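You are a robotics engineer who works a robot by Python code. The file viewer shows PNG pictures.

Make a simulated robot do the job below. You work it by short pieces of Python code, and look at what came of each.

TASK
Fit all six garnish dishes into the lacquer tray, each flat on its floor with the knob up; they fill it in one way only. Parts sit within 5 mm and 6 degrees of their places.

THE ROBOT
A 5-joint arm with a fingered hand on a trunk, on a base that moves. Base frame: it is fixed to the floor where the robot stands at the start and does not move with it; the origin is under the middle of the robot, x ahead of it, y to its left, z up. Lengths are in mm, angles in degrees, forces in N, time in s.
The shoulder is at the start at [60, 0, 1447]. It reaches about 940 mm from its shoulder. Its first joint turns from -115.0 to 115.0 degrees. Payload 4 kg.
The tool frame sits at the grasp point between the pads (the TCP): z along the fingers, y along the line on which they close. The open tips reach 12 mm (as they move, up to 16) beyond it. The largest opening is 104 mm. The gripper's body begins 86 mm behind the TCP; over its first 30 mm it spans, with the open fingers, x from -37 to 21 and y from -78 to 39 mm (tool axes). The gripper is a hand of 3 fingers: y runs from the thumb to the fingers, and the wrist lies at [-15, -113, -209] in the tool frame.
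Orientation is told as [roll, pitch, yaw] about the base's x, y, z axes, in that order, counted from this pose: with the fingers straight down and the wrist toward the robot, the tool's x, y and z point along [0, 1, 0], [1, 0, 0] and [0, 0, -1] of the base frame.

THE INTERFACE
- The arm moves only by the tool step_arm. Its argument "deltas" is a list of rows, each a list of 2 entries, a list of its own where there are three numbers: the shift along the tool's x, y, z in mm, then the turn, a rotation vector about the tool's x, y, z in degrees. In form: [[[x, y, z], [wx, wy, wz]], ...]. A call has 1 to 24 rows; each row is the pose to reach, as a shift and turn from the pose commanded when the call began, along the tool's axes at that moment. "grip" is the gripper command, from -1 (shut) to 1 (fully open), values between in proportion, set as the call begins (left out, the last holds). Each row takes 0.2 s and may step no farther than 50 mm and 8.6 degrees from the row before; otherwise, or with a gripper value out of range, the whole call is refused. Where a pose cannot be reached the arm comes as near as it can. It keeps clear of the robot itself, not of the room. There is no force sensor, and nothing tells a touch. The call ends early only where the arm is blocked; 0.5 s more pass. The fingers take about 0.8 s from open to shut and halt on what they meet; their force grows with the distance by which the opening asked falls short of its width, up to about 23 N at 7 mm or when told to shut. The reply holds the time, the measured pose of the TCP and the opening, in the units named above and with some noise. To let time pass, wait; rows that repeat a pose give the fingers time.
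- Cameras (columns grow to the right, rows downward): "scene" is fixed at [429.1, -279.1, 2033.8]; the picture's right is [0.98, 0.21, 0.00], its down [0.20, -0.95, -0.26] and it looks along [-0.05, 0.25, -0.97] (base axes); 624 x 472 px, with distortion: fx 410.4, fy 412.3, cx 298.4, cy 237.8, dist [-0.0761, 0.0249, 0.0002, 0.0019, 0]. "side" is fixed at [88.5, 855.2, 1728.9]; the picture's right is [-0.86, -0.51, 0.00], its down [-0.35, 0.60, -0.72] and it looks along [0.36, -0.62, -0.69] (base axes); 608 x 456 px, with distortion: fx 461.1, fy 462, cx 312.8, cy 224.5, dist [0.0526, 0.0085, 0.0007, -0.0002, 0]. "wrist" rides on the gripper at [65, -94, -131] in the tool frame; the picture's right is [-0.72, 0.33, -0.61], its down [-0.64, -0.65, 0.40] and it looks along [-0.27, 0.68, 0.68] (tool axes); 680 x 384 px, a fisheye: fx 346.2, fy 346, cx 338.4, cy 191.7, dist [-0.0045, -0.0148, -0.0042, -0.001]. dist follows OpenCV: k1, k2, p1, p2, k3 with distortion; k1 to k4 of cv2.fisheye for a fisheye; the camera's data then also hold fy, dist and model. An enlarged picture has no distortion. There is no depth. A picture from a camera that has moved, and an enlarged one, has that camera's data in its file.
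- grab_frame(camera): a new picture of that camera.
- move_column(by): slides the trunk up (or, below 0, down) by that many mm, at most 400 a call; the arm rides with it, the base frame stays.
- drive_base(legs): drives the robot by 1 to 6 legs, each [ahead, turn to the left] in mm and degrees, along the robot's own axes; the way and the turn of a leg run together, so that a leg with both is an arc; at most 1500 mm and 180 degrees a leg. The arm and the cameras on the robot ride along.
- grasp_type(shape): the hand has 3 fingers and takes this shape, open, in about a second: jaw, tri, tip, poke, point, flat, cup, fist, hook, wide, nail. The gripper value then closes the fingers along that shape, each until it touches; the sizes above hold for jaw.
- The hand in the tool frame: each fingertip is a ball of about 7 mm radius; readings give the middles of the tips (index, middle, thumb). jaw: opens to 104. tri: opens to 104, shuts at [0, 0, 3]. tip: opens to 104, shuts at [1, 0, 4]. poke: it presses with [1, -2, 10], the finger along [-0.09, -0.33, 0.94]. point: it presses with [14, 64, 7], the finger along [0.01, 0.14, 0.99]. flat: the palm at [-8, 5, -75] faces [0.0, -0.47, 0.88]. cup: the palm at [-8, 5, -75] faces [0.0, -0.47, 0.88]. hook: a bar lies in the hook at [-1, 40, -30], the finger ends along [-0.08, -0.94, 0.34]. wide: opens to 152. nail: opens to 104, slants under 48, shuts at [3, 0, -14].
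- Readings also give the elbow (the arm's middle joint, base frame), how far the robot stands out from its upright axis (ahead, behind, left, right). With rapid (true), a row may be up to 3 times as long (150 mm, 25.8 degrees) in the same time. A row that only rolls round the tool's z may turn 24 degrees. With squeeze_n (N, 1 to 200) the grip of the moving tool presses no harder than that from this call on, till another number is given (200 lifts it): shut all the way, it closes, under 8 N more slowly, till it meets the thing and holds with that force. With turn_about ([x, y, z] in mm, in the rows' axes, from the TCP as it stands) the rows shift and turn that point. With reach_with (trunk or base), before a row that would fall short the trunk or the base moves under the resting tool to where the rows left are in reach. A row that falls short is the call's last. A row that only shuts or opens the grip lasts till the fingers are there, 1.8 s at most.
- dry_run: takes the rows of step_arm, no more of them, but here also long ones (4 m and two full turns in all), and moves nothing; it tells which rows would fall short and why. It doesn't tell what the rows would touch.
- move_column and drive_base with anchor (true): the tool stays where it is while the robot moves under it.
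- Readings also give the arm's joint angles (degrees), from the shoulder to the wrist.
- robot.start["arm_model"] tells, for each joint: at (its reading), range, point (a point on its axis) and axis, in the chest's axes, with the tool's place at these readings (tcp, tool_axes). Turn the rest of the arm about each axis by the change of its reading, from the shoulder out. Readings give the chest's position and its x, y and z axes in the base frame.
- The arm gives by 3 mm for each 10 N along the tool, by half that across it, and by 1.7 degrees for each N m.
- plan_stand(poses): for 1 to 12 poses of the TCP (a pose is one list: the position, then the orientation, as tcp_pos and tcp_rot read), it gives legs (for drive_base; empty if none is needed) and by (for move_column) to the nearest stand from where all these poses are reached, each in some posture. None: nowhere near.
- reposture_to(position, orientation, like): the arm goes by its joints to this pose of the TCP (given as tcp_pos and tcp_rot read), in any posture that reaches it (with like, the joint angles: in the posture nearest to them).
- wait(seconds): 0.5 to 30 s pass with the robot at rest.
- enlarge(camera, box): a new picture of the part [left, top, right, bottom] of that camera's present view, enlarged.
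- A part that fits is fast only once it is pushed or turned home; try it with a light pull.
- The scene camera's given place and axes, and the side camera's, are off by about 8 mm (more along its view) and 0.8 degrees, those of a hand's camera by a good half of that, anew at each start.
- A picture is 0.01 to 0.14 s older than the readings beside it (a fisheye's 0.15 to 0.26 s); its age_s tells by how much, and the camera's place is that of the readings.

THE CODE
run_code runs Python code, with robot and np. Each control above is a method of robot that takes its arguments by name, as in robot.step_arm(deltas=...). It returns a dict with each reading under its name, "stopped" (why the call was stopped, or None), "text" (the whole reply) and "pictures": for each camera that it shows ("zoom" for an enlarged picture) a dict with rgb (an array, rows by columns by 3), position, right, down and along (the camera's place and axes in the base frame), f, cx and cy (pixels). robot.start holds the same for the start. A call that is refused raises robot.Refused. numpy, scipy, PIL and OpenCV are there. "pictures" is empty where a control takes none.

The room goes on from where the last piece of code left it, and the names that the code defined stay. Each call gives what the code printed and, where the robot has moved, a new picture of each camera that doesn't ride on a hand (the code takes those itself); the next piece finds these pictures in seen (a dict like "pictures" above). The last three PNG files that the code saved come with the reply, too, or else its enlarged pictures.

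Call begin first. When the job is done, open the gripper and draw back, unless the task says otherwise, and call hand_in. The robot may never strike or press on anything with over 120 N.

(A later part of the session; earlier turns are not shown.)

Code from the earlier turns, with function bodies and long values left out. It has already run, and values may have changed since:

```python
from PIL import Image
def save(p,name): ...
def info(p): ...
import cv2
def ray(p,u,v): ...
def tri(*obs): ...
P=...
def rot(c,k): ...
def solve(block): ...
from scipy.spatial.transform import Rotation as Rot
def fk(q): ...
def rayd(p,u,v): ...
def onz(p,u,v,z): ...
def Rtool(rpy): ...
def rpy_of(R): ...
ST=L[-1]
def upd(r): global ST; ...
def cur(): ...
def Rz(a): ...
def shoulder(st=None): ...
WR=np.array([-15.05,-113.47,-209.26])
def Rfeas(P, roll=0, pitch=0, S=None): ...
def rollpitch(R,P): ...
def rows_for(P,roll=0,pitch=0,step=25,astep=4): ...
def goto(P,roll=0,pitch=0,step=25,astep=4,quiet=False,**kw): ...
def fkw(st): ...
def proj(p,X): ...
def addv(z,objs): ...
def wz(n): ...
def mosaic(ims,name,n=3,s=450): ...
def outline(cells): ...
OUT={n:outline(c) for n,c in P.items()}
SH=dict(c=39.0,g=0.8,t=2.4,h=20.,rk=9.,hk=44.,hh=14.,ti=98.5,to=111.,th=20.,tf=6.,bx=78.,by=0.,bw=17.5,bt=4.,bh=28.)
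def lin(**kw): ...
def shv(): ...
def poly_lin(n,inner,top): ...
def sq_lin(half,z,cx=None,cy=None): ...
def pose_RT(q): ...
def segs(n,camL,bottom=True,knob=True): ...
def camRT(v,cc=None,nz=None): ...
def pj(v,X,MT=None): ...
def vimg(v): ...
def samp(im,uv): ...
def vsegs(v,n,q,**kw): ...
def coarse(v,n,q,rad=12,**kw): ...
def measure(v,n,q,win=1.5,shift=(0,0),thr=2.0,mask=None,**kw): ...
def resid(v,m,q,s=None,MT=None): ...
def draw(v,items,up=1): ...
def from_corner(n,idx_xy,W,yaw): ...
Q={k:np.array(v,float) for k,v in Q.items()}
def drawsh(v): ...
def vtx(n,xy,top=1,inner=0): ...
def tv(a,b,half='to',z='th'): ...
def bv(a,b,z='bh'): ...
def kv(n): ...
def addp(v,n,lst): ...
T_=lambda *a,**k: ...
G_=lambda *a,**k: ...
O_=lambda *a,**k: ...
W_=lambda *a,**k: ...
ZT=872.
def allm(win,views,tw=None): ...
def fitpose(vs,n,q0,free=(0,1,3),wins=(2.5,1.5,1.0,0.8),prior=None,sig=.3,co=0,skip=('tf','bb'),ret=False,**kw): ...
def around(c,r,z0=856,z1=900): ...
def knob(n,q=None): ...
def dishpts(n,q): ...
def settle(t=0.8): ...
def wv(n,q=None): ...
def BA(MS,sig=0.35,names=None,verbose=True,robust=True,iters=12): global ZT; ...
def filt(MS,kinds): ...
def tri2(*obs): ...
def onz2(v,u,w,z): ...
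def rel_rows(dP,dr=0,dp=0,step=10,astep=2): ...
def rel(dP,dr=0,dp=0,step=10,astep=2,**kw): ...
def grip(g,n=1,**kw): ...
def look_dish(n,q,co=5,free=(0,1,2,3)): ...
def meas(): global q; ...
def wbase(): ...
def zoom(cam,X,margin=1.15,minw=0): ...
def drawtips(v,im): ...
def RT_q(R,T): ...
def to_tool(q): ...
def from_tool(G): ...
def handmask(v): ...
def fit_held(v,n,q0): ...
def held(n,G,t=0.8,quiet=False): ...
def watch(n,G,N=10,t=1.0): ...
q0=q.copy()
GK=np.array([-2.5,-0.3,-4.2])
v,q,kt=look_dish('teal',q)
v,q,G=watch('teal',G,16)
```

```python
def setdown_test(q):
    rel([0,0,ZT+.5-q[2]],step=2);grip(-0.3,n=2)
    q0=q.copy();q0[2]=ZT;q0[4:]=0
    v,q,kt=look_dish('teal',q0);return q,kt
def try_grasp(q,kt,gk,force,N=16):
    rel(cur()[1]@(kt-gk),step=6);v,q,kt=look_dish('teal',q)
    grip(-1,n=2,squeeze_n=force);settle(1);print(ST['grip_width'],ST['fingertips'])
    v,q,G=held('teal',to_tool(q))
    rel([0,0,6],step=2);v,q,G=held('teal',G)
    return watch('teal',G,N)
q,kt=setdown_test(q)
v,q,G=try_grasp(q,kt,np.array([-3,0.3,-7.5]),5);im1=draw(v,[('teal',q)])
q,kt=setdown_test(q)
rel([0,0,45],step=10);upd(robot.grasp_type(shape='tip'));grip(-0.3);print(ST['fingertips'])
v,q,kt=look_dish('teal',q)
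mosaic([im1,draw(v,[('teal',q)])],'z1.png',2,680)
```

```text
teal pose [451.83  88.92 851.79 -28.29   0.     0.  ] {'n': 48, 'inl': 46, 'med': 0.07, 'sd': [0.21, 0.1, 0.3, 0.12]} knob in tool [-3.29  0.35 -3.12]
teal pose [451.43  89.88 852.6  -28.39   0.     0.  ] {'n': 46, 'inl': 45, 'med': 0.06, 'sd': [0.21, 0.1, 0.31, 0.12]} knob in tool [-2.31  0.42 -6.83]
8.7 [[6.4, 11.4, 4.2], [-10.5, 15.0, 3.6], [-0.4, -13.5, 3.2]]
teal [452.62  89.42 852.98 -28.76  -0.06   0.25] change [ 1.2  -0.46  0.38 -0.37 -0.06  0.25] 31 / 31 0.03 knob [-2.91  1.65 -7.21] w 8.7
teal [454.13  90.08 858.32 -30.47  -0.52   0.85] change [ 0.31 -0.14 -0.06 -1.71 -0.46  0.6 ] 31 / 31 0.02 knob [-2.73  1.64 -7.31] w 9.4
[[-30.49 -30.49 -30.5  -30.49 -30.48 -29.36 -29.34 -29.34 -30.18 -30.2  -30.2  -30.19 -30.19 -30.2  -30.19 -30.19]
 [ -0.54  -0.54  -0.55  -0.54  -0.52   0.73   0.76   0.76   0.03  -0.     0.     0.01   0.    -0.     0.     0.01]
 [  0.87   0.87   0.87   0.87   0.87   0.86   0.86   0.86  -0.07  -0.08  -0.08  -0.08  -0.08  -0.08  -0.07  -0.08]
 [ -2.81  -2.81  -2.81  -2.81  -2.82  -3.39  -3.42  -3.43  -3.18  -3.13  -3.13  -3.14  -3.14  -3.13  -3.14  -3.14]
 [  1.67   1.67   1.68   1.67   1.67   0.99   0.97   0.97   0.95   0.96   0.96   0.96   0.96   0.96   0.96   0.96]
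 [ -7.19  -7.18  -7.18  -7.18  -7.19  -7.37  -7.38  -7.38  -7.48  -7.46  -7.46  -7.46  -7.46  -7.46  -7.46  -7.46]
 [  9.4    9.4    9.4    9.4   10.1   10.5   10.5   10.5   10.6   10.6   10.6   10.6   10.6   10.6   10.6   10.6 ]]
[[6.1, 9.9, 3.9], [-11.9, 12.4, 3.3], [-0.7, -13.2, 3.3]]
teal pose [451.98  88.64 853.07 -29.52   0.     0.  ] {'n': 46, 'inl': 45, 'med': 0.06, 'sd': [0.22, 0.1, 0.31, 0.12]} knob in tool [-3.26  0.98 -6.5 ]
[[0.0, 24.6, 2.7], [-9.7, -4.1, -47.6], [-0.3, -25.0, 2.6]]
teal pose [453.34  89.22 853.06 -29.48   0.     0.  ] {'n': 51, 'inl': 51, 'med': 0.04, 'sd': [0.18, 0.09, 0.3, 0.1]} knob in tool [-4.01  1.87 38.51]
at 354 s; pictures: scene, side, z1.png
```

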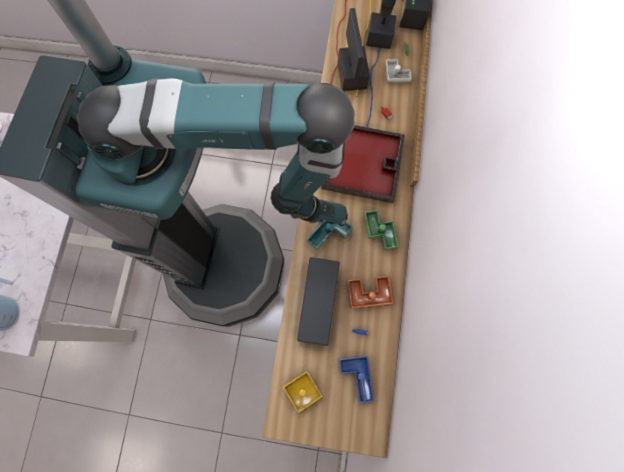

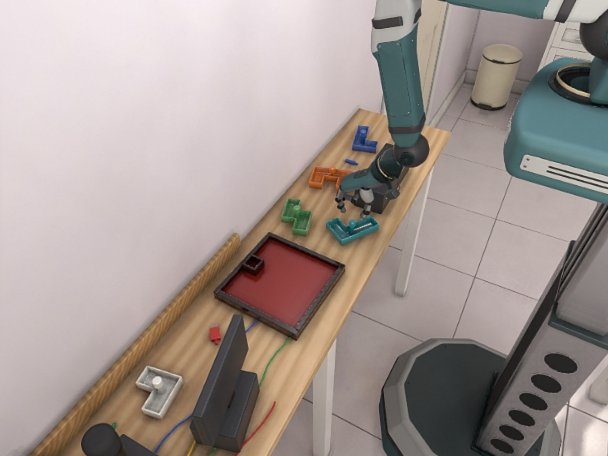

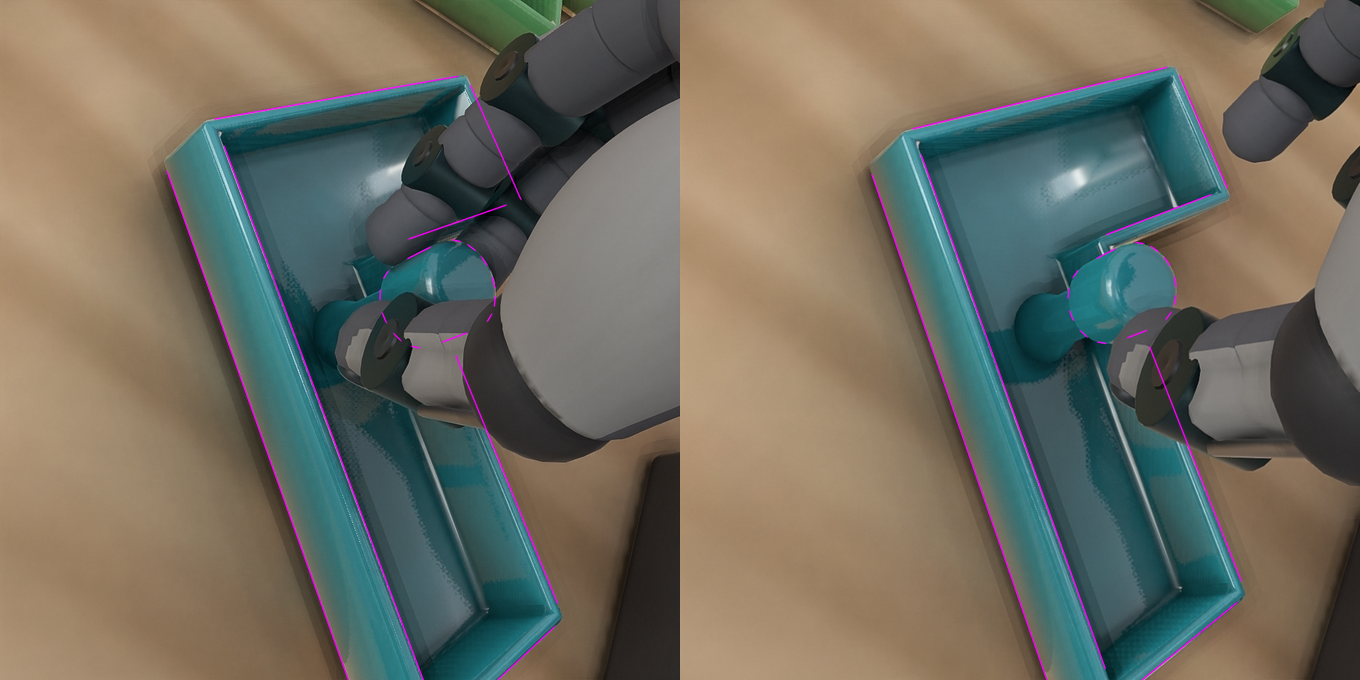

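```python
v,q,G=try_grasp(q,kt,np.array([0,0,-6.5]),5,N=20);im1=draw(v,[('teal',q)])
Image.fromarray(im1).save('z1.png')
```

```text
teal pose [453.22  88.06 851.92 -29.47   0.     0.  ] {'n': 50, 'inl': 47, 'med': 0.07, 'sd': [0.22, 0.1, 0.29, 0.12]} knob in tool [ 0.24  0.25 -6.94]
11.2 [[1.0, 11.4, 3.8], [-9.7, -2.4, -56.3], [-0.3, -16.3, 3.4]]
teal [451.59  87.84 852.3  -28.74  -0.04   0.05] change [-1.63 -0.22  0.38  0.73 -0.04  0.05] 31 / 31 0.03 knob [ 0.06 -0.98 -7.54] w 11.2
teal [452.21  88.31 858.73 -28.73   0.28   0.9 ] change [-0.28  0.27  0.13  0.01  0.32  0.86] 31 / 31 0.03 knob [-0.19 -0.84 -7.38] w 11.2
[[-28.72 -28.72 -31.07 -31.06 -30.96 -30.04 -30.03 -30.04 -30.03 -30.04 -30.04 -30.04 -30.03 -26.33 -28.44 -28.42 -28.42 -28.42 -28.42 -28.41]
 [  0.3    0.3    0.79   0.81   0.79   0.5    0.52   0.51   0.51   0.51   0.52   0.52   0.52  -0.     0.23   0.28   0.28   0.27   0.26   0.27]
 [  0.9    0.9    0.85   0.85   0.84   0.91   0.93   0.93   0.91   0.92   0.93   0.93   0.93   0.99   1.19   1.2    1.2    1.19   1.19   1.19]
 [ -0.19  -0.19   0.05   0.03   0.02   0.01  -0.01  -0.01  -0.01  -0.01  -0.01  -0.01  -0.01  -0.54  -0.12  -0.2   -0.2   -0.21  -0.2   -0.21]
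 [ -0.86  -0.87  -1.11  -1.14  -1.12  -0.93  -0.95  -0.95  -0.96  -0.95  -0.95  -0.95  -0.96  -0.68  -0.29  -0.3   -0.31  -0.31  -0.31  -0.32]
 [ -7.39  -7.39  -7.25  -7.28  -7.27  -7.35  -7.37  -7.36  -7.37  -7.36  -7.36  -7.36  -7.37  -7.51  -7.48  -7.42  -7.42  -7.42  -7.42  -7.43]
 [ 11.2   11.2   11.2   11.2   11.2   11.2   11.2   11.2   11.2   11.2   11.2   11.2   11.1   11.7   11.7   11.7   11.7   11.7   11.7   11.7 ]]
[[1.0, 12.8, 4.6], [-8.4, -2.0, -56.4], [0.0, -15.4, 3.0]]
at 382 s; pictures: scene, side, z1.png
```

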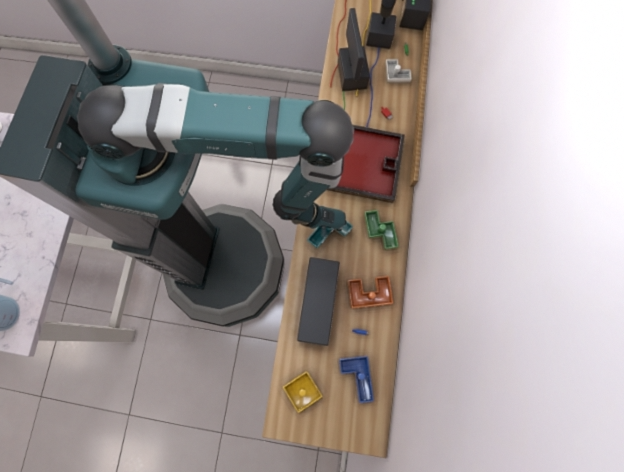

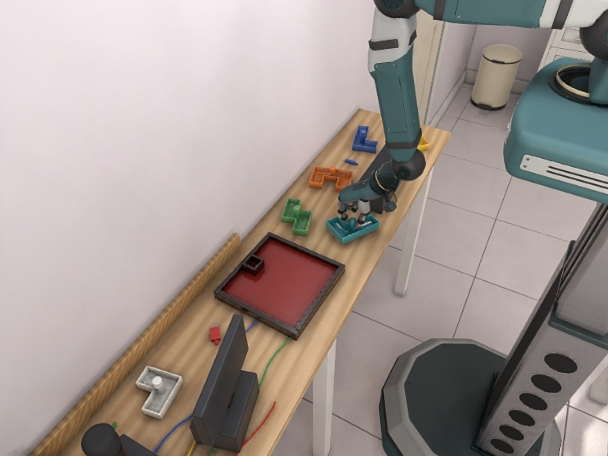

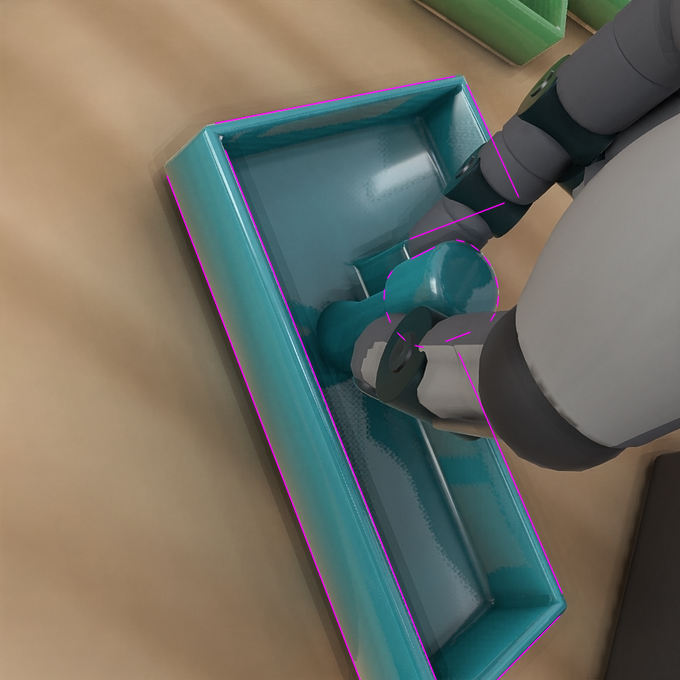

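```python
q,kt=setdown_test(q)
rel([0,0,45],step=10);upd(robot.grasp_type(shape='jaw'));grip(-0.3)
GK=np.array([-2.9,0.8,-7.4])
def pick(n,q,lift=60):
    v,q,kt=look_dish(n,q,co=6)
    d=cur()[1]@(kt-GK)
    if -d[2]>28:
        rel(d+[0,0,20],step=12);v,q,kt=look_dish(n,q,co=4);d=cur()[1]@(kt-GK)
    assert np.hypot(*d[:2])<6,d
    rel(d,step=5);v,q,kt=look_dish(n,q,co=3)
    if np.abs(kt-GK).max()>1.2: rel(cur()[1]@(kt-GK),step=5);v,q,kt=look_dish(n,q,co=3)
    grip(-1,n=2,squeeze_n=5);settle(.6);print(ST['grip_width'],ST['fingertips'])
    v,q,G=held(n,to_tool(q),0.5)
    rel([0,0,8],step=2);rel([0,0,lift-8],step=10);v,q,G=held(n,G)
    return v,q,G
ORG={'orange':((1,0),0),'teal':((0,4),0),'blue':((1,2),90),'green':((1,3),90),'yellow':((3,0),0),'white':((4,3),90)}
def target(n,off=(0,0),dz=0):
    (i,j),a=ORG[n];R,T=pose_RT(Q['tray'])
    X=R@np.array([(i-2)*SH['c']+off[0],(j-2)*SH['c']+off[1],SH['tf']+dz])+T
    return np.array([*X,Q['tray'][3]+a,0,0])
def psi_of(P,S):
    d=np.array(P[:2])-S;return np.degrees(np.arctan2(d[1],d[0])-np.arcsin(15.05/np.hypot(*d)))
def tool_for(G,qt):
    Rq,T=pose_RT(qt);R=Rq@G[0].T;return T-R@G[1],R
def turn_for(P,psi,lim=75):
    x,y,h=ST['robot x, y, heading'];hs=np.arange(psi-lim,psi+lim,.05)
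    e=np.array([psi_of(P,np.array([x,y])+60*np.array([np.cos(np.radians(a)),np.sin(np.radians(a))]))-psi for a in hs]);i=np.abs(e).argmin();return hs[i],e[i]
def travel(z=1110,rho=410,az=None):
    p,R=cur();S=shoulder();a=np.arctan2(*(p[:2]-S)[::-1]) if az is None else np.radians(az)
    if p[2]<z-5:
        r_=np.hypot(*(p[:2]-S))
        if r_<rho: goto([*(S+rho*(p[:2]-S)/r_),p[2]],quiet=True);p,R=cur()
        goto([p[0],p[1],z],quiet=True)
    arc([*(S+rho*np.array([np.cos(a),np.sin(a)])),z])
def arc(P):
    # swing about the shoulder in pieces, so that the way keeps its radius
    p,R=cur();S=shoulder();P=np.array(P,float)
    a0=np.arctan2(*(p[:2]-S)[::-1]);a1=np.arctan2(*(P[:2]-S)[::-1]);da=(a1-a0+np.pi)%(2*np.pi)-np.pi
    r0=np.hypot(*(p[:2]-S));r1=np.hypot(*(P[:2]-S));m=int(np.ceil(abs(da)/np.radians(35)+1e-6))
    for i in range(1,m+1):
        t=i/m;a=a0+da*t;goto([*(S+(r0+(r1-r0)*t)*np.array([np.cos(a),np.sin(a)])),p[2]+(P[2]-p[2])*t],quiet=i<m,step=30)
v,q,G=pick('teal',q)
Pt,Rt=tool_for(G,target('teal'));print(Pt,rpy_of(Rt));h,e=turn_for(Pt,rpy_of(Rt)[2]);print(h,e)
travel(z=1060)
r=upd(robot.drive_base(legs=[[0,float(h-ST['robot x, y, heading'][2])]]));print(r['text'])
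v,q,G=held('teal',G)
```

```text
teal pose [454.44  89.46 852.1  -31.02   0.     0.  ] {'n': 52, 'inl': 48, 'med': 0.06, 'sd': [0.22, 0.09, 0.29, 0.12]} knob in tool [ 0.38  0.28 -5.62]
teal pose [455.4   87.77 853.22 -31.04   0.     0.  ] {'n': 54, 'inl': 53, 'med': 0.04, 'sd': [0.17, 0.09, 0.29, 0.1]} knob in tool [ 0.67  0.47 38.27]
teal pose [454.62  88.93 852.2  -31.05   0.     0.  ] {'n': 49, 'inl': 46, 'med': 0.06, 'sd': [0.23, 0.1, 0.34, 0.11]} knob in tool [-3.11  1.38 13.58]
teal pose [454.74  90.54 852.19 -31.08   0.     0.  ] {'n': 46, 'inl': 45, 'med': 0.07, 'sd': [0.21, 0.1, 0.31, 0.13]} knob in tool [-3.03 -0.66 -8.31]
teal pose [454.86  89.   852.45 -31.05   0.     0.  ] {'n': 46, 'inl': 44, 'med': 0.05, 'sd': [0.21, 0.1, 0.3, 0.13]} knob in tool [-2.79  1.22 -7.48]
6.1 [[6.9, 9.0, 3.7], [-11.6, 14.1, 3.3], [0.2, -12.9, 3.8]]
teal [454.34  88.4  852.41 -30.5   -0.09   0.1 ] change [-0.52 -0.6  -0.04  0.56 -0.09  0.1 ] 31 / 31 0.03 knob [-3.46  1.12 -7.37] w 6.1
teal [455.96  86.86 910.61 -32.06   0.74   1.52] change [ 1.58 -0.83 -1.98 -1.56  0.88  1.34] 31 / 31 0.06 knob [-5.25  2.18 -4.74] w 8.8
[434.5  349.42 901.02] [-1.42 -0.63 38.38]
27.4808955338246 0.0017551268883195803
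at [ 466.9   64.7 1058.6] err [ 1.3  0.  -1.4] rot [0.0, 0.1, 6.9] want [0.  0.  6.8] q [-6.9, 52.1, 132.7, -41.7, 0.0] w 8.8
clock: 406.5
tcp_pos: [383.6, 273.8, 1059.0]
tcp_rot: [0.0, 0.1, 34.6]
grip_width: 8.8
shape: jaw
fingertips: [[6.3, 8.7, 4.6], [-9.5, 12.8, 3.3], [1.2, -12.6, 3.0]]
joint angles: [-7.0, 52.2, 0.0, 132.7, 0.0, -41.8, 0.0]
elbow: [291.6, 193.5, 1625.0]
trunk travel left (down, up): [-960.0, 30.0]
robot x, y, heading: [-1.1, -2.6, 27.4]
stands out: [521.0, 286.0, 326.0, 326.0]
chest position: [0.5, -0.5, 1446.9]
chest axes: [[0.8866, 0.4625, -0.0003], [-0.4625, 0.8866, 0.0002], [0.0004, -0.0001, 1.0]]
teal [ 381.25  302.22 1021.41   -2.88    0.44    2.12] change [-0.89  0.39 -0.22  1.38 -0.14  0.73] 29 / 30 0.03 knob [-4.96  2.86 -4.48] w 8.8
at 407 s; pictures: scene, side, 794_zoom.png, 798_zoom.png, 804_zoom.png
```

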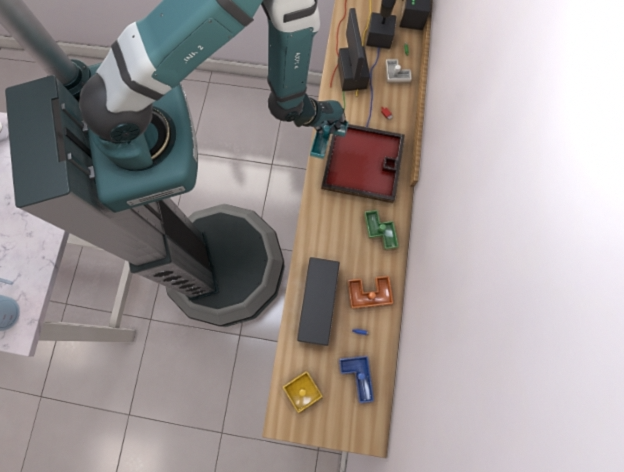

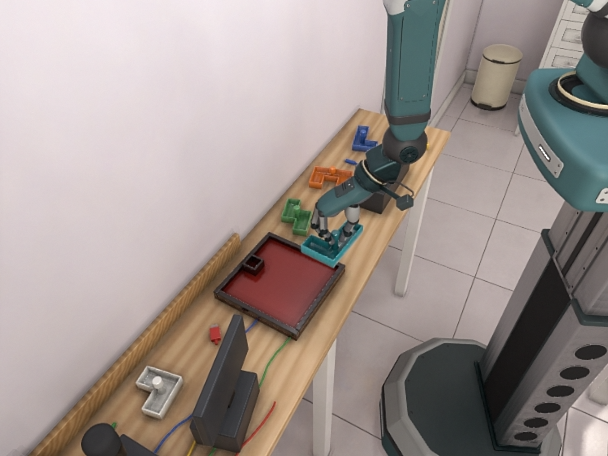

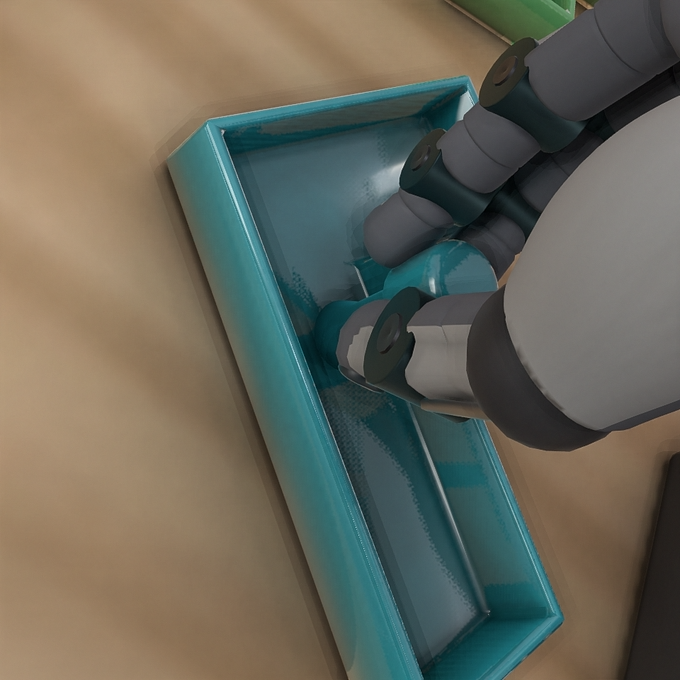

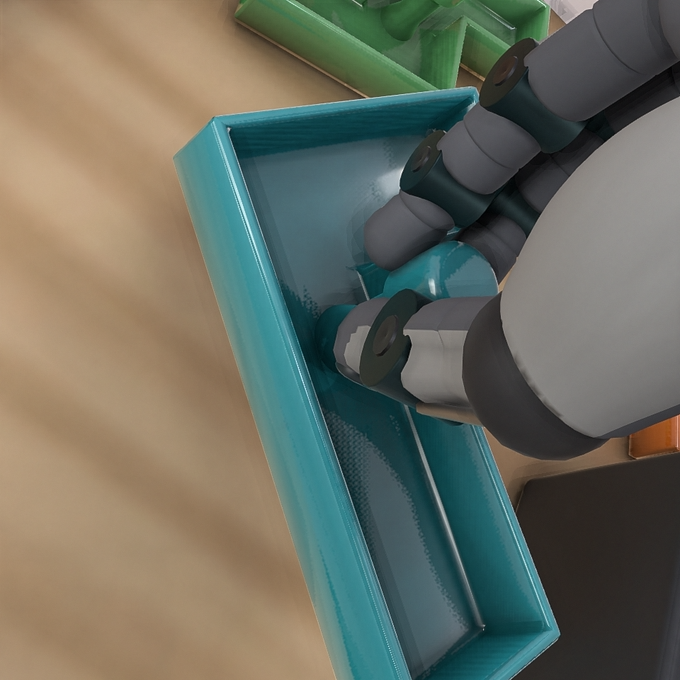

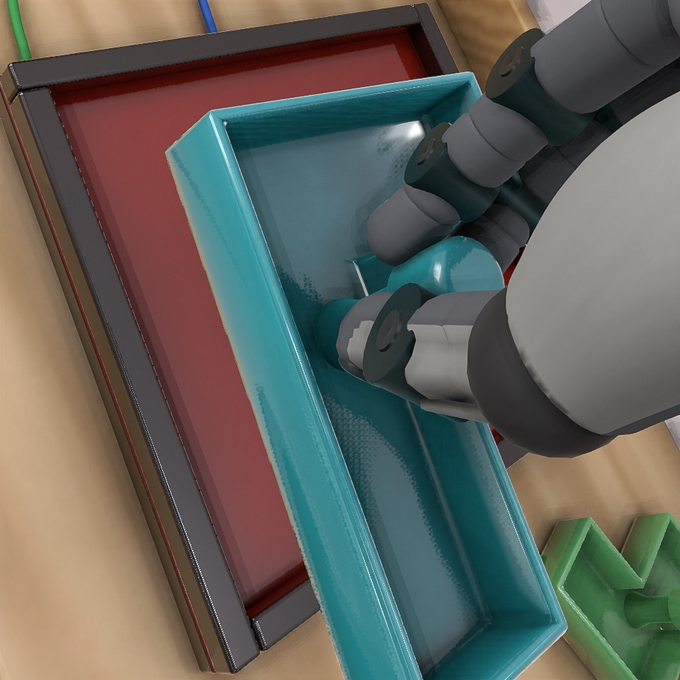

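```python
PLACED=[]
def prisms(objs):
    out=[];s=shv()
    for n,q in objs:
        R,T=pose_RT(q)
        if n=='tray':
            ti,to,th=SH['ti'],SH['to'],SH['th']
            for x0,x1,y0,y1,z in [(-to,to,ti,to,th),(-to,to,-to,-ti,th),(-to,-ti,-to,to,th),(ti,to,-to,to,th),(SH['bx']-SH['bw'],SH['bx']+SH['bw'],-SH['bw'],SH['bw'],SH['bh'])]:
                out.append((n,R,T,np.array([x0,y0,0]),np.array([x1,y1,z])))
        else:
            c=SH['c']
            for i,j in P[n]:
                e=lambda a,b:0 if (i+a,j+b) in P[n] else SH['g']
                out.append((n,R,T,np.array([(i-.5)*c+e(-1,0),(j-.5)*c+e(0,-1),0]),np.array([(i+.5)*c-e(1,0),(j+.5)*c-e(0,1),SH['h']])))
            k=np.array([SH['kx_'+n],SH['ky_'+n]]);out.append((n,R,T,np.r_[k-9,0],np.r_[k+9,SH['hk']]))
    return out
CAPS=[((6,11,3),(6,32,-22),10),((6,32,-22),(6,38,-70),13),((-11,11,3),(-11,32,-22),10),((-11,32,-22),(-11,38,-70),13),((0,-14,3),(0,-30,-20),11),((0,-30,-20),(0,-28,-75),20),
      ((-3,25,-75),(-10,-55,-130),34),((-15,-60,-135),(-15,-113,-209),48),((65,-94,-131),(30,-90,-170),22)]
def occluded(v,X,pr,n):
    o=camRT(v)[1];occ=np.zeros(len(X),bool)
    for m,R,T,lo,hi in pr:
        if m==n: continue
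        a=(X-T)@R;d=(o-X)@R;d=np.where(np.abs(d)<1e-9,1e-9,d);t0=(lo-.3-a)/d;t1=(hi+.3-a)/d
        tn=np.minimum(t0,t1).max(1);tf=np.maximum(t0,t1).min(1);occ|=(tn<tf)&(tf>1.0/np.linalg.norm(d,axis=1))&(tn<1)
    if v['cam']!='wrist':
        p=np.array(v['st']['tcp_pos']);R=Rtool(v['st']['tcp_rot']);d=o-X;d/=np.linalg.norm(d,axis=1)[:,None]
        caps=[(p+R@np.array(a),p+R@np.array(b),r) for a,b,r in CAPS]+[(p+R@WR,np.array(v['st']['elbow']),60)]
        for a,b,r in caps:
            for t in np.linspace(0,1,int(np.linalg.norm(b-a)/r*2)+2):
                w=a+(b-a)*t-X;occ|=(np.linalg.norm(np.cross(w,d),axis=1)<r)&((w*d).sum(1)>0)
    return occ
def sub(m,ok): return {k:(x[ok] if isinstance(x,np.ndarray) else [y for y,o in zip(x,ok) if o] if isinstance(x,list) else x) for k,x in m.items()}
def meas_occ(v,n,q,pr,win,hand=True,shift=(0,0)):
    m=measure(v,n,q,win=win,mask=handmask(v) if hand else None,shift=shift)
    if m is None: return None
    R,T=pose_RT(q);X=(m['B']@shv())@R.T+T
    ok=~occluded(v,X,pr,n)&np.array([k not in ('tf','bb') for k in m['kd']])
    return sub(m,ok) if ok.sum()>0 else None
NZ=np.zeros(6)
def joint(views,n,q0,fixed,wins=(2.5,1.5,1.0,.8),qprior=(3,3,3,2,2,2),nzp=(3,3,1.5,.15,.15,.3)):
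    """held dish pose in the tray's world and the error of the wrist pose, from all views"""
    nz=NZ.copy();s=shv();x=np.r_[q0,nz];x0=x.copy();ps=np.r_[qprior,nzp]
    for w in wins:
        for v in views:
            if v['cam']=='wrist': v['nz']=x[6:].copy()
        objs=fixed+[(n,x[:6])];pr=prisms(objs);MS=[]
        for v in views:
            for o,qo in objs:
                m=meas_occ(v,o,qo,pr,w if o==n or v['cam']=='wrist' else .8)
                if m is not None and (o==n or v['cam']=='wrist'): MS.append((v,o,qo,m))
        sg=max(.25,w*.25)
        def f(x):
            MT={id(v):camRT(v,None,x[6:]) for v in views}
            return np.concatenate([resid(v,m,x[:6] if o==n else qo,s,MT[id(v)]) for v,o,qo,m in MS])
        for it in range(6):
            r0=f(x);J=np.stack([(f(x+1e-3*e)-r0)/1e-3 for e in np.eye(12)],1);W=1/sg**2/(1+(r0/sg)**2)
            H=J.T@(J*W[:,None])+np.diag(1/ps**2);dx=np.linalg.solve(H,-J.T@(W*r0)-(x-x0)/ps**2);x+=dx
            if np.abs(dx).max()<.01: break
    for v in views:
        if v['cam']=='wrist': v['nz']=x[6:].copy()
    rep=[]
    for v,o,qo,m in MS:
        r=resid(v,m,x[:6] if o==n else qo);rep.append(f"{v['cam'][:2]}/{o[:2]} {(np.abs(r)<.4).sum()}/{len(r)}")
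    return x[:6],x[6:],np.sqrt(np.diag(np.linalg.inv(H)))[:6],' '.join(rep),MS
def apply_nz(q,nz):
    R,T=pose_RT(q);Rn=Rot.from_rotvec(np.radians(nz[3:])).as_matrix();t=cur()[0];return RT_q(Rn@R,t+nz[:3]+Rn@(T-t))
def drawm(v,MS,n,q):
    im=v['rgb'].copy()
    for w,o,qo,m in MS:
        if w is not v: continue
        R,T=pose_RT(q if o==n else qo);uv=pj(v,(m['B']@shv())@R.T+T);r=resid(v,m,q if o==n else qo)
        for u,nn,e in zip(uv,m['n'],r):
            d=np.array([nn[1],-nn[0]])*5;cv2.line(im,tuple(((u-d)*16).astype(int).tolist()),tuple(((u+d)*16).astype(int).tolist()),(255,255,0) if abs(e)<.4 else (255,0,255),1,cv2.LINE_AA,4)
    return im
WBOX=[[60,0,330,230],[230,0,480,190]]
def wbox(box):
    base=wbase();z=dict(robot.enlarge(camera='wrist',box=box)['pictures']['zoom']);z['cam']='wrist';z['st']=ST;z['box']=box
    for k in('position','right','down','along'): z[k]=base[k]
    return z
def offs(n,q):
    # offset from the nominal place at the knob's foot, in tray axes: x,y,height over floor,yaw,tilts; lowest corner
    t=target(n);k=np.array([SH['kx_'+n],SH['ky_'+n],0]);R,T=pose_RT(q);Rt,Tt=pose_RT(t)
    d=Rz(Q['tray'][3]).T@(R@k+T-Rt@k-Tt);rv=np.degrees(Rot.from_matrix(R@Rt.T).as_rotvec())
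    zs=dishpts(n,q)[:len(OUT[n][0]),2]-t[2]
    return np.r_[d,rv[2],rv[0],rv[1]],zs.min(),zs.max()
def locate(n,G,t=0.6,pic=True):
    global NZ,LV,LMS
    v,qr,G=held(n,G,t,quiet=True);q0=apply_nz(qr,NZ)
    X=dishpts(n,q0);views=[v]+[wbox(b) for b in WBOX]+[zoom(c,X,1.3,80) for c in('side','scene')]
    fixed=[('tray',Q['tray'])]+[(m,Q[m]) for m in PLACED if m!=n]
    q,nz,sd,rep,MS=joint(views,n,q0,fixed);NZ=nz;LV=views;LMS=MS
    o,lo,hi=offs(n,q);p,R=cur()
    print(n,'off',o,'low/high %.1f %.1f'%(lo,hi),'knob',R.T@(knob(n,qr)-p),'nz',nz,'| vs wrist',q-apply_nz(qr,nz));print('     ',rep)
    if pic: mosaic([drawm(w,MS,n,q) for w in views],'z1.png',3,620)
    return q,G
Pt,Rt=tool_for(G,target('teal',(8,-8),20))
goto([Pt[0],Pt[1],1000],quiet=True);goto(Pt,step=12)
q,G=locate('teal',G)
```

```text
at [444.6 340.7 922.3] err [ 2.4 -0.2  1.1] rot [0.0, -0.1, 37.1] want [ 0.   0.  37.3] q [-9.5, 77.2, 101.0, -35.3, -0.2] w 8.0
teal off [ 8.81 -7.27 23.69  1.95 -0.11  0.68] low/high 23.0 24.1 knob [-5.71  3.67 -3.62] nz [ 0.88  1.59 -0.29  0.07 -0.07 -0.13] | vs wrist [-1.69 -1.27  3.53 -0.47 -0.84 -1.15]
      wr/tr 14/17 wr/te 30/30 wr/tr 9/10 wr/te 11/11 wr/tr 8/8 wr/te 7/7 si/te 38/39 sc/te 25/27
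at 411 s; pictures: scene, side, z1.png
```

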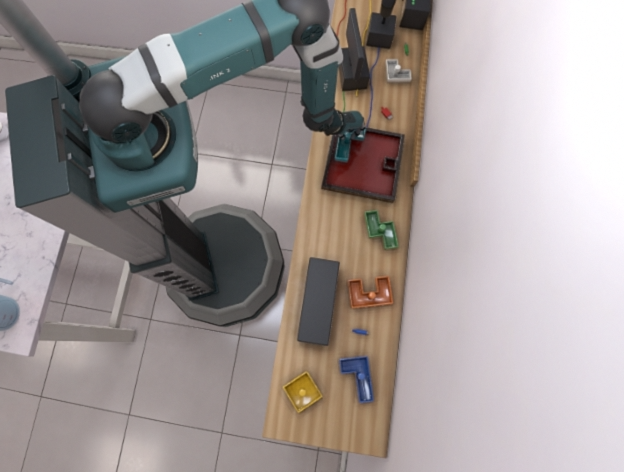

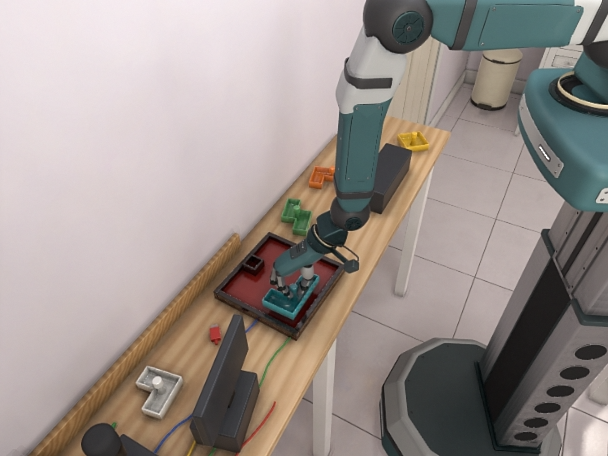

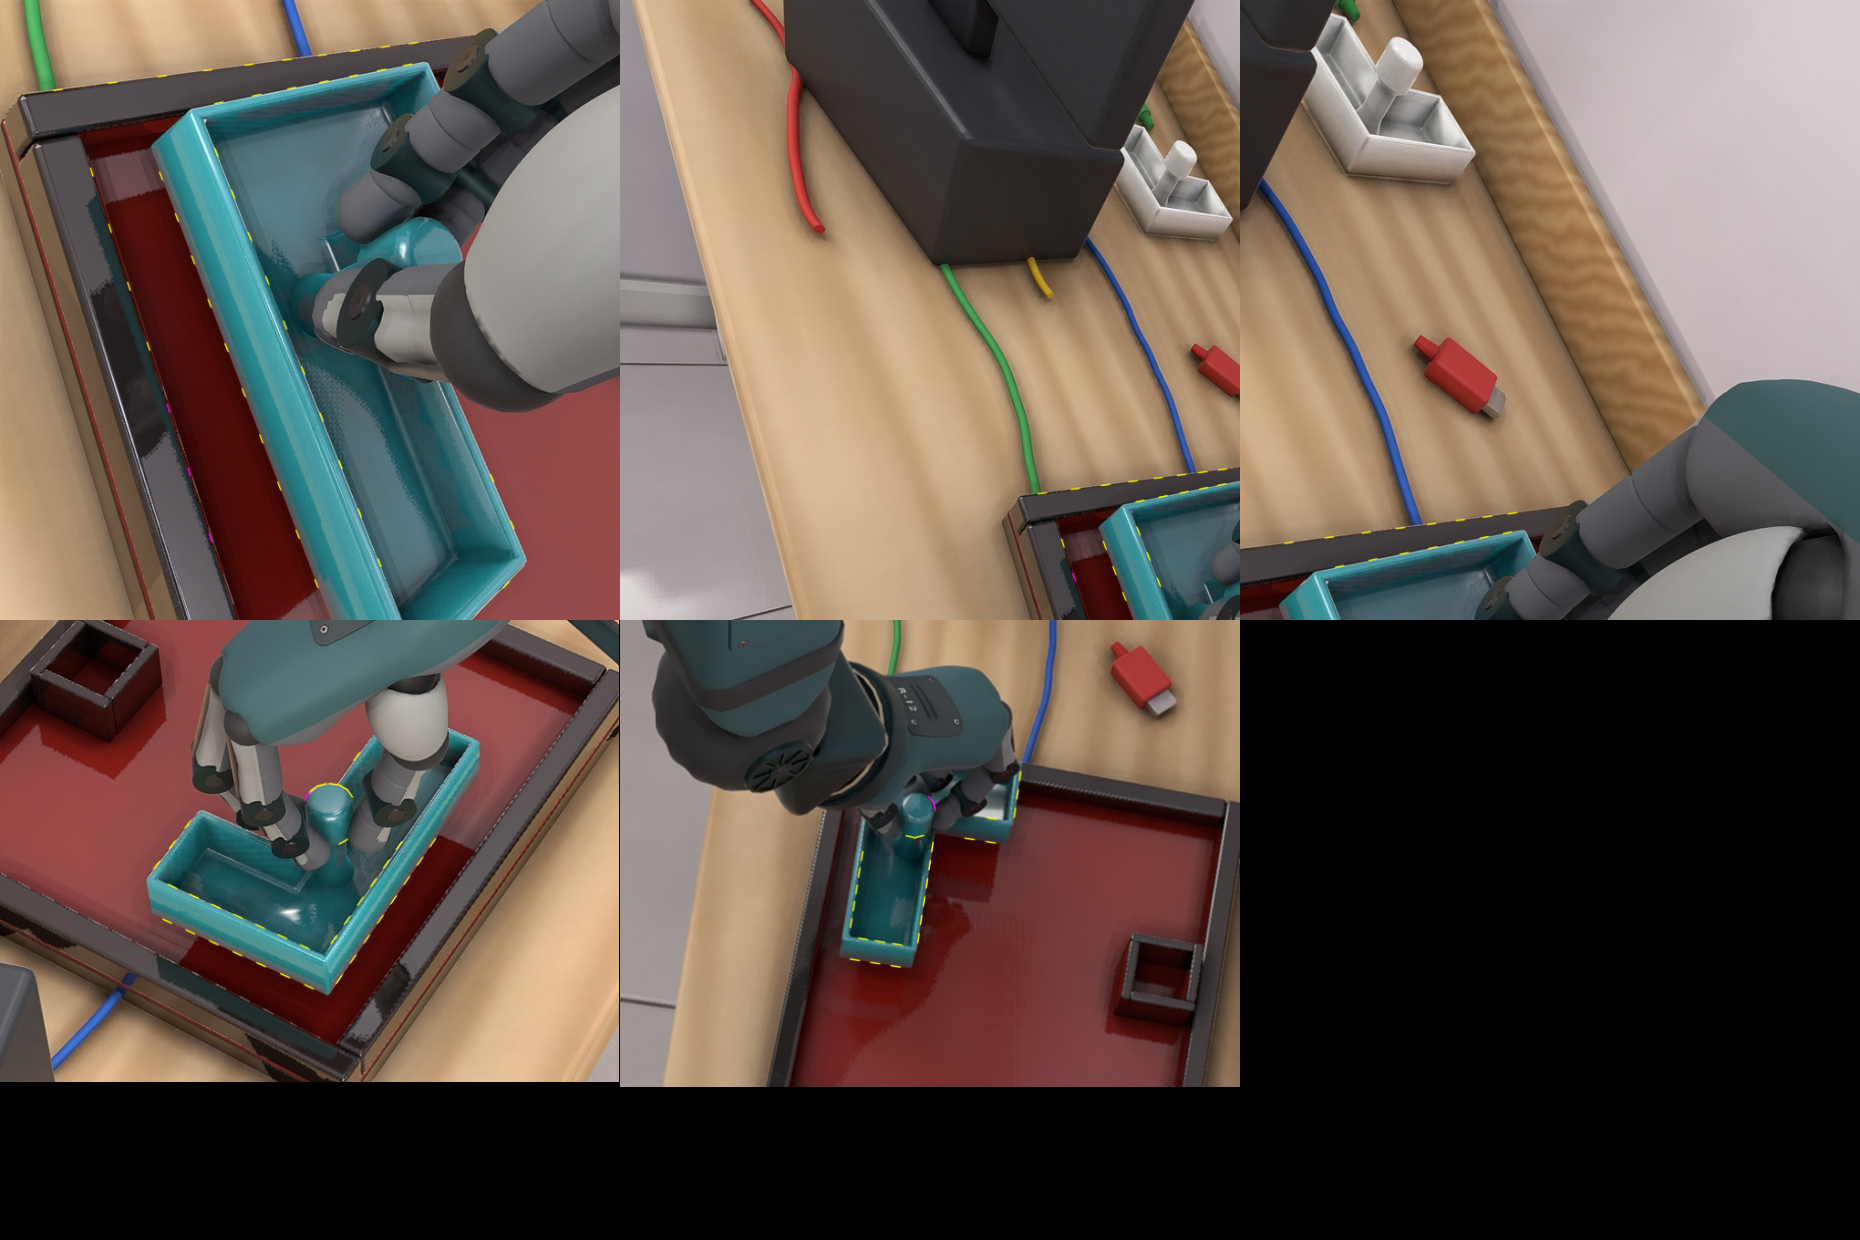

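```python
def unapply(q,nz):
    R,T=pose_RT(q);Rn=Rot.from_rotvec(np.radians(nz[3:])).as_matrix();t=cur()[0];return RT_q(Rn.T@R,t+Rn.T@(T-t-nz[:3]))
def fit_held(v,n,q0):
    best=None;p,R=cur();k0=knob(n,q0)
    for co,wins in [(0,(1.5,1,.8)),(0,(3,2,1.5,1,.8)),(2.5,(2,1.5,1,.8))]:
        q=np.array(q0)
        if co: q,inf=fitpose([v],n,q,free=range(6),co=co,wins=wins[:1],prior=[1,1,.5,2,2,2.])
        q,inf=fitpose([v],n,q,free=range(6),wins=wins,mask=handmask(v),prior=[1.5,1.5,.5,2,1.5,1.5])
        sc=inf['inl']-1.0*np.linalg.norm(knob(n,q)-k0)**2/2
        if best is None or sc>best[2]: best=(q,inf,sc)
    return best[:2]
WBOX=[[100,60,340,300]]
def locate(n,G,t=0.6,pic=True,wins=(2.5,1.5,1.0,.8),quiet=False):
    global NZ,LV,LMS
    v,qr,G=held(n,G,t,quiet=True);q0=apply_nz(qr,NZ)
    X=dishpts(n,q0);views=[v]+[wbox(b) for b in WBOX]+[zoom(c,X,1.3,80) for c in('side','scene')]
    fixed=[('tray',Q['tray'])]+[(m,Q[m]) for m in PLACED if m!=n]
    q,nz,sd,rep,MS=joint(views,n,q0,fixed,wins=wins);NZ=nz;LV=views;LMS=MS
    o,lo,hi=offs(n,q);p,R=cur();qu=unapply(q,nz)
    print(n,'off',o,'low/high %.1f %.1f'%(lo,hi),'knob',R.T@(knob(n,qu)-p),'tcpz',p[2],'nz',nz[:3],'| vs wrist',np.abs(qu-qr).max().round(1))
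    if not quiet: print('     ',rep)
    if pic: mosaic([drawm(w,MS,n,q) for w in views],'z1.png',2,680)
    return q,to_tool(qu)
def steer(n,q,want,dr=0,dp=0,step=4,**kw):
    """move so that the knob's foot gets the offset want=(x,y,height)"""
    o,lo,hi=offs(n,q);p,R=cur();r0,p0=rollpitch(R,p)
    foot=pose_RT(q)[0]@np.array([SH['kx_'+n],SH['ky_'+n],0])+q[:3]-(p+NZ[:3])
    d=Rz(Q['tray'][3])@(np.array(want,float)-o[:3]);dR=Rfeas(p+d,r0+dr,p0+dp)@Rfeas(p,r0,p0).T
    return rel(d-(dR@foot-foot),dr,dp,step=step,**kw)
G=to_tool(unapply(q,NZ))
steer('teal',q,(5,-5,14),dr=1.5);q,G=locate('teal',G)
steer('teal',q,(5,-5,2.5));q,G=locate('teal',G)
```

```text
teal off [ 4.32 -6.12 13.95  1.45  0.27  1.23] low/high 12.9 14.8 knob [-4.64  1.18 -7.6 ] tcpz 912.1 nz [ 1.71 -0.44  0.19] | vs wrist 0.2
      wr/tr 13/16 wr/te 30/30 wr/tr 9/12 wr/te 17/17 si/te 39/39 sc/te 28/29
teal off [ 5.29 -3.82  2.97 -0.37  0.54  1.  ] low/high 2.1 3.9 knob [-4.63  1.19 -7.36] tcpz 902.3 nz [ 0.6   1.72 -0.74] | vs wrist 0.3
      wr/tr 13/16 wr/te 30/30 wr/tr 7/11 wr/te 17/17 si/te 40/41 sc/te 22/24
at 415 s; pictures: scene, side, z1.png
```

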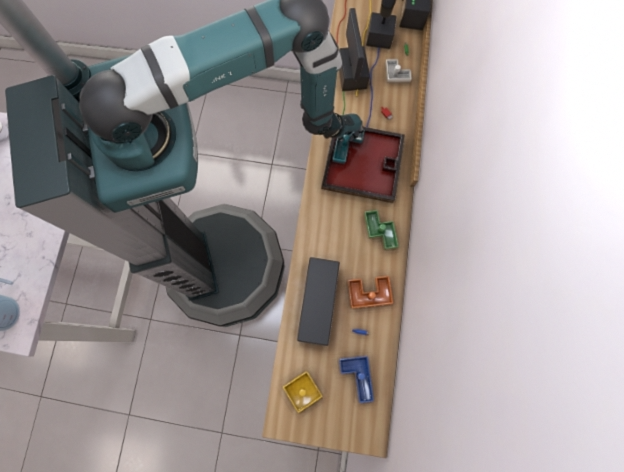

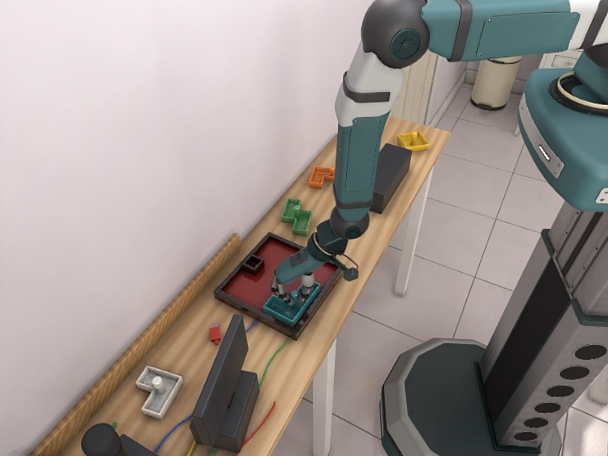

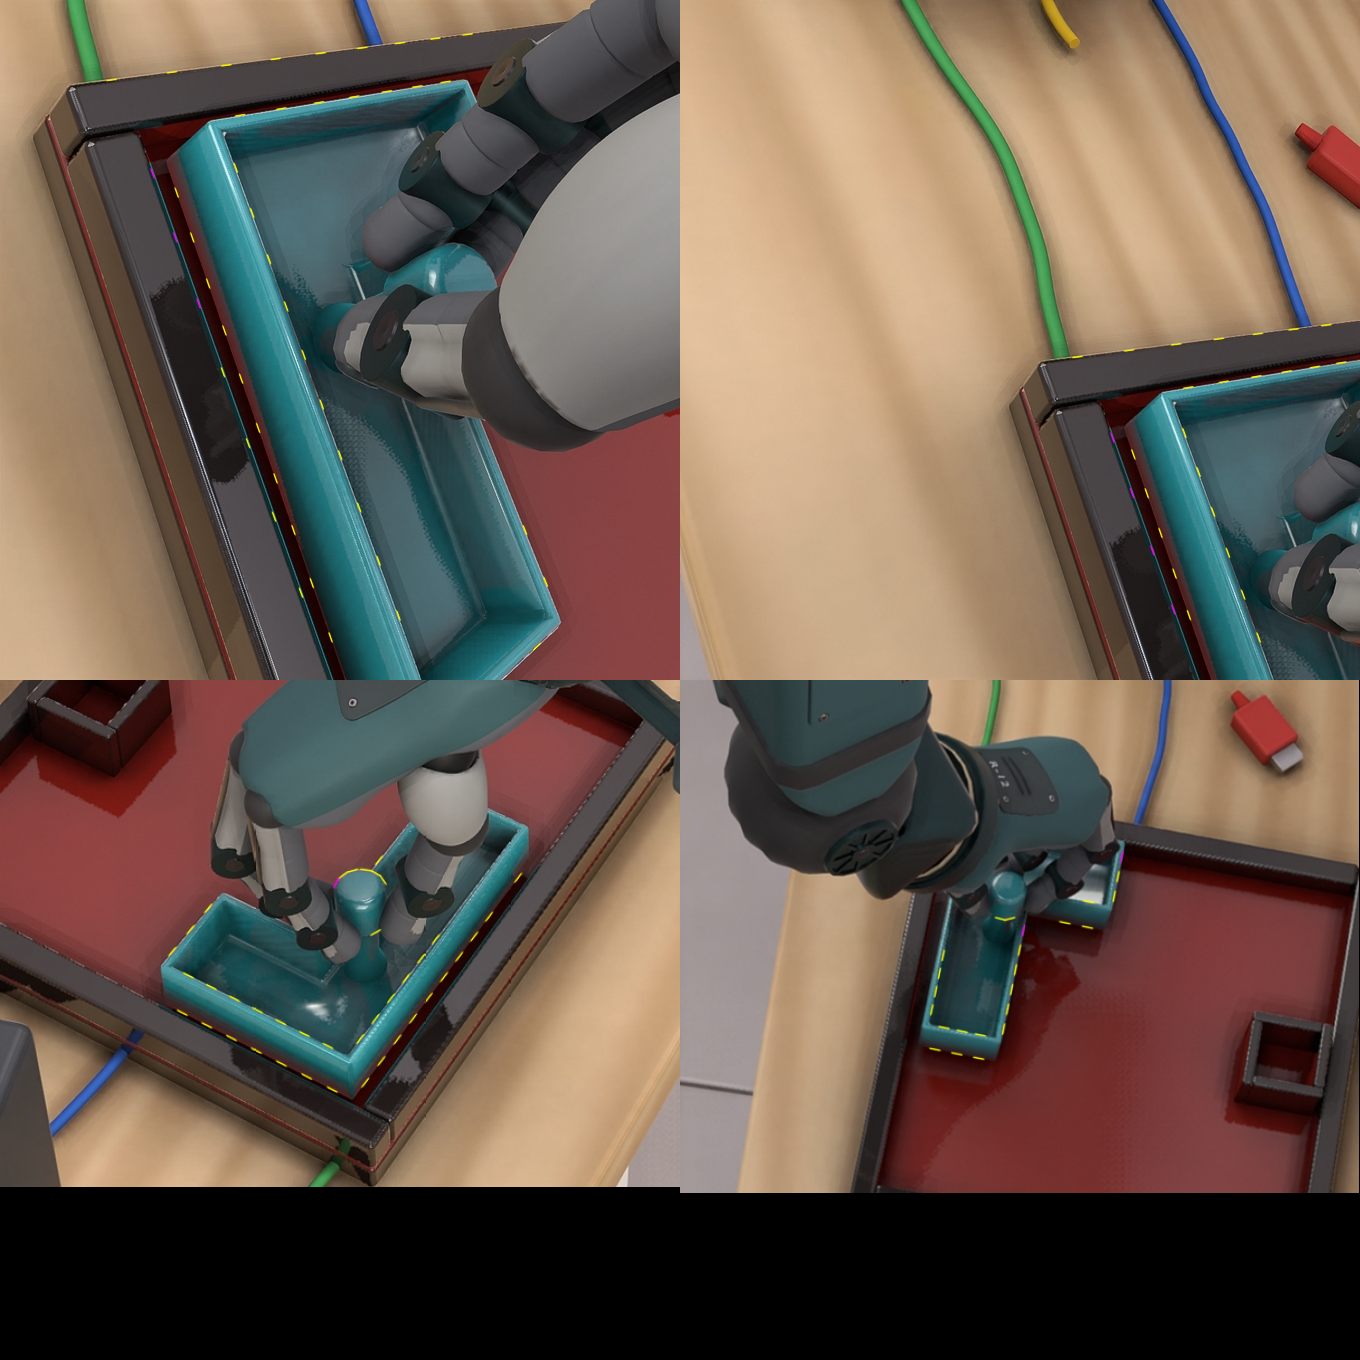

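```python
steer('teal',q,(0,0,1.0),step=2);q,G=locate('teal',G)
steer('teal',q,(-1.8,1.8,0),step=1);q,G=locate('teal',G)
```

```text
teal off [ 0.6  -0.78  1.43 -0.75  0.   -0.25] low/high 1.3 1.7 knob [-4.57  1.12 -7.54] tcpz 900.0 nz [ 0.76  0.97 -0.13] | vs wrist 1.5
      wr/tr 14/14 wr/te 19/19 wr/tr 10/10 wr/te 11/11 si/te 24/24 sc/te 21/28
teal off [-1.08  1.25  1.46 -0.11  0.01 -0.11] low/high 1.4 1.6 knob [-5.07  0.88 -8.49] tcpz 899.1 nz [ 1.05  0.57 -0.14] | vs wrist 1.7
      wr/tr 14/14 wr/te 19/19 wr/tr 10/10 wr/te 11/11 si/te 23/24 sc/te 28/30
at 418 s; pictures: scene, side, z1.png
```

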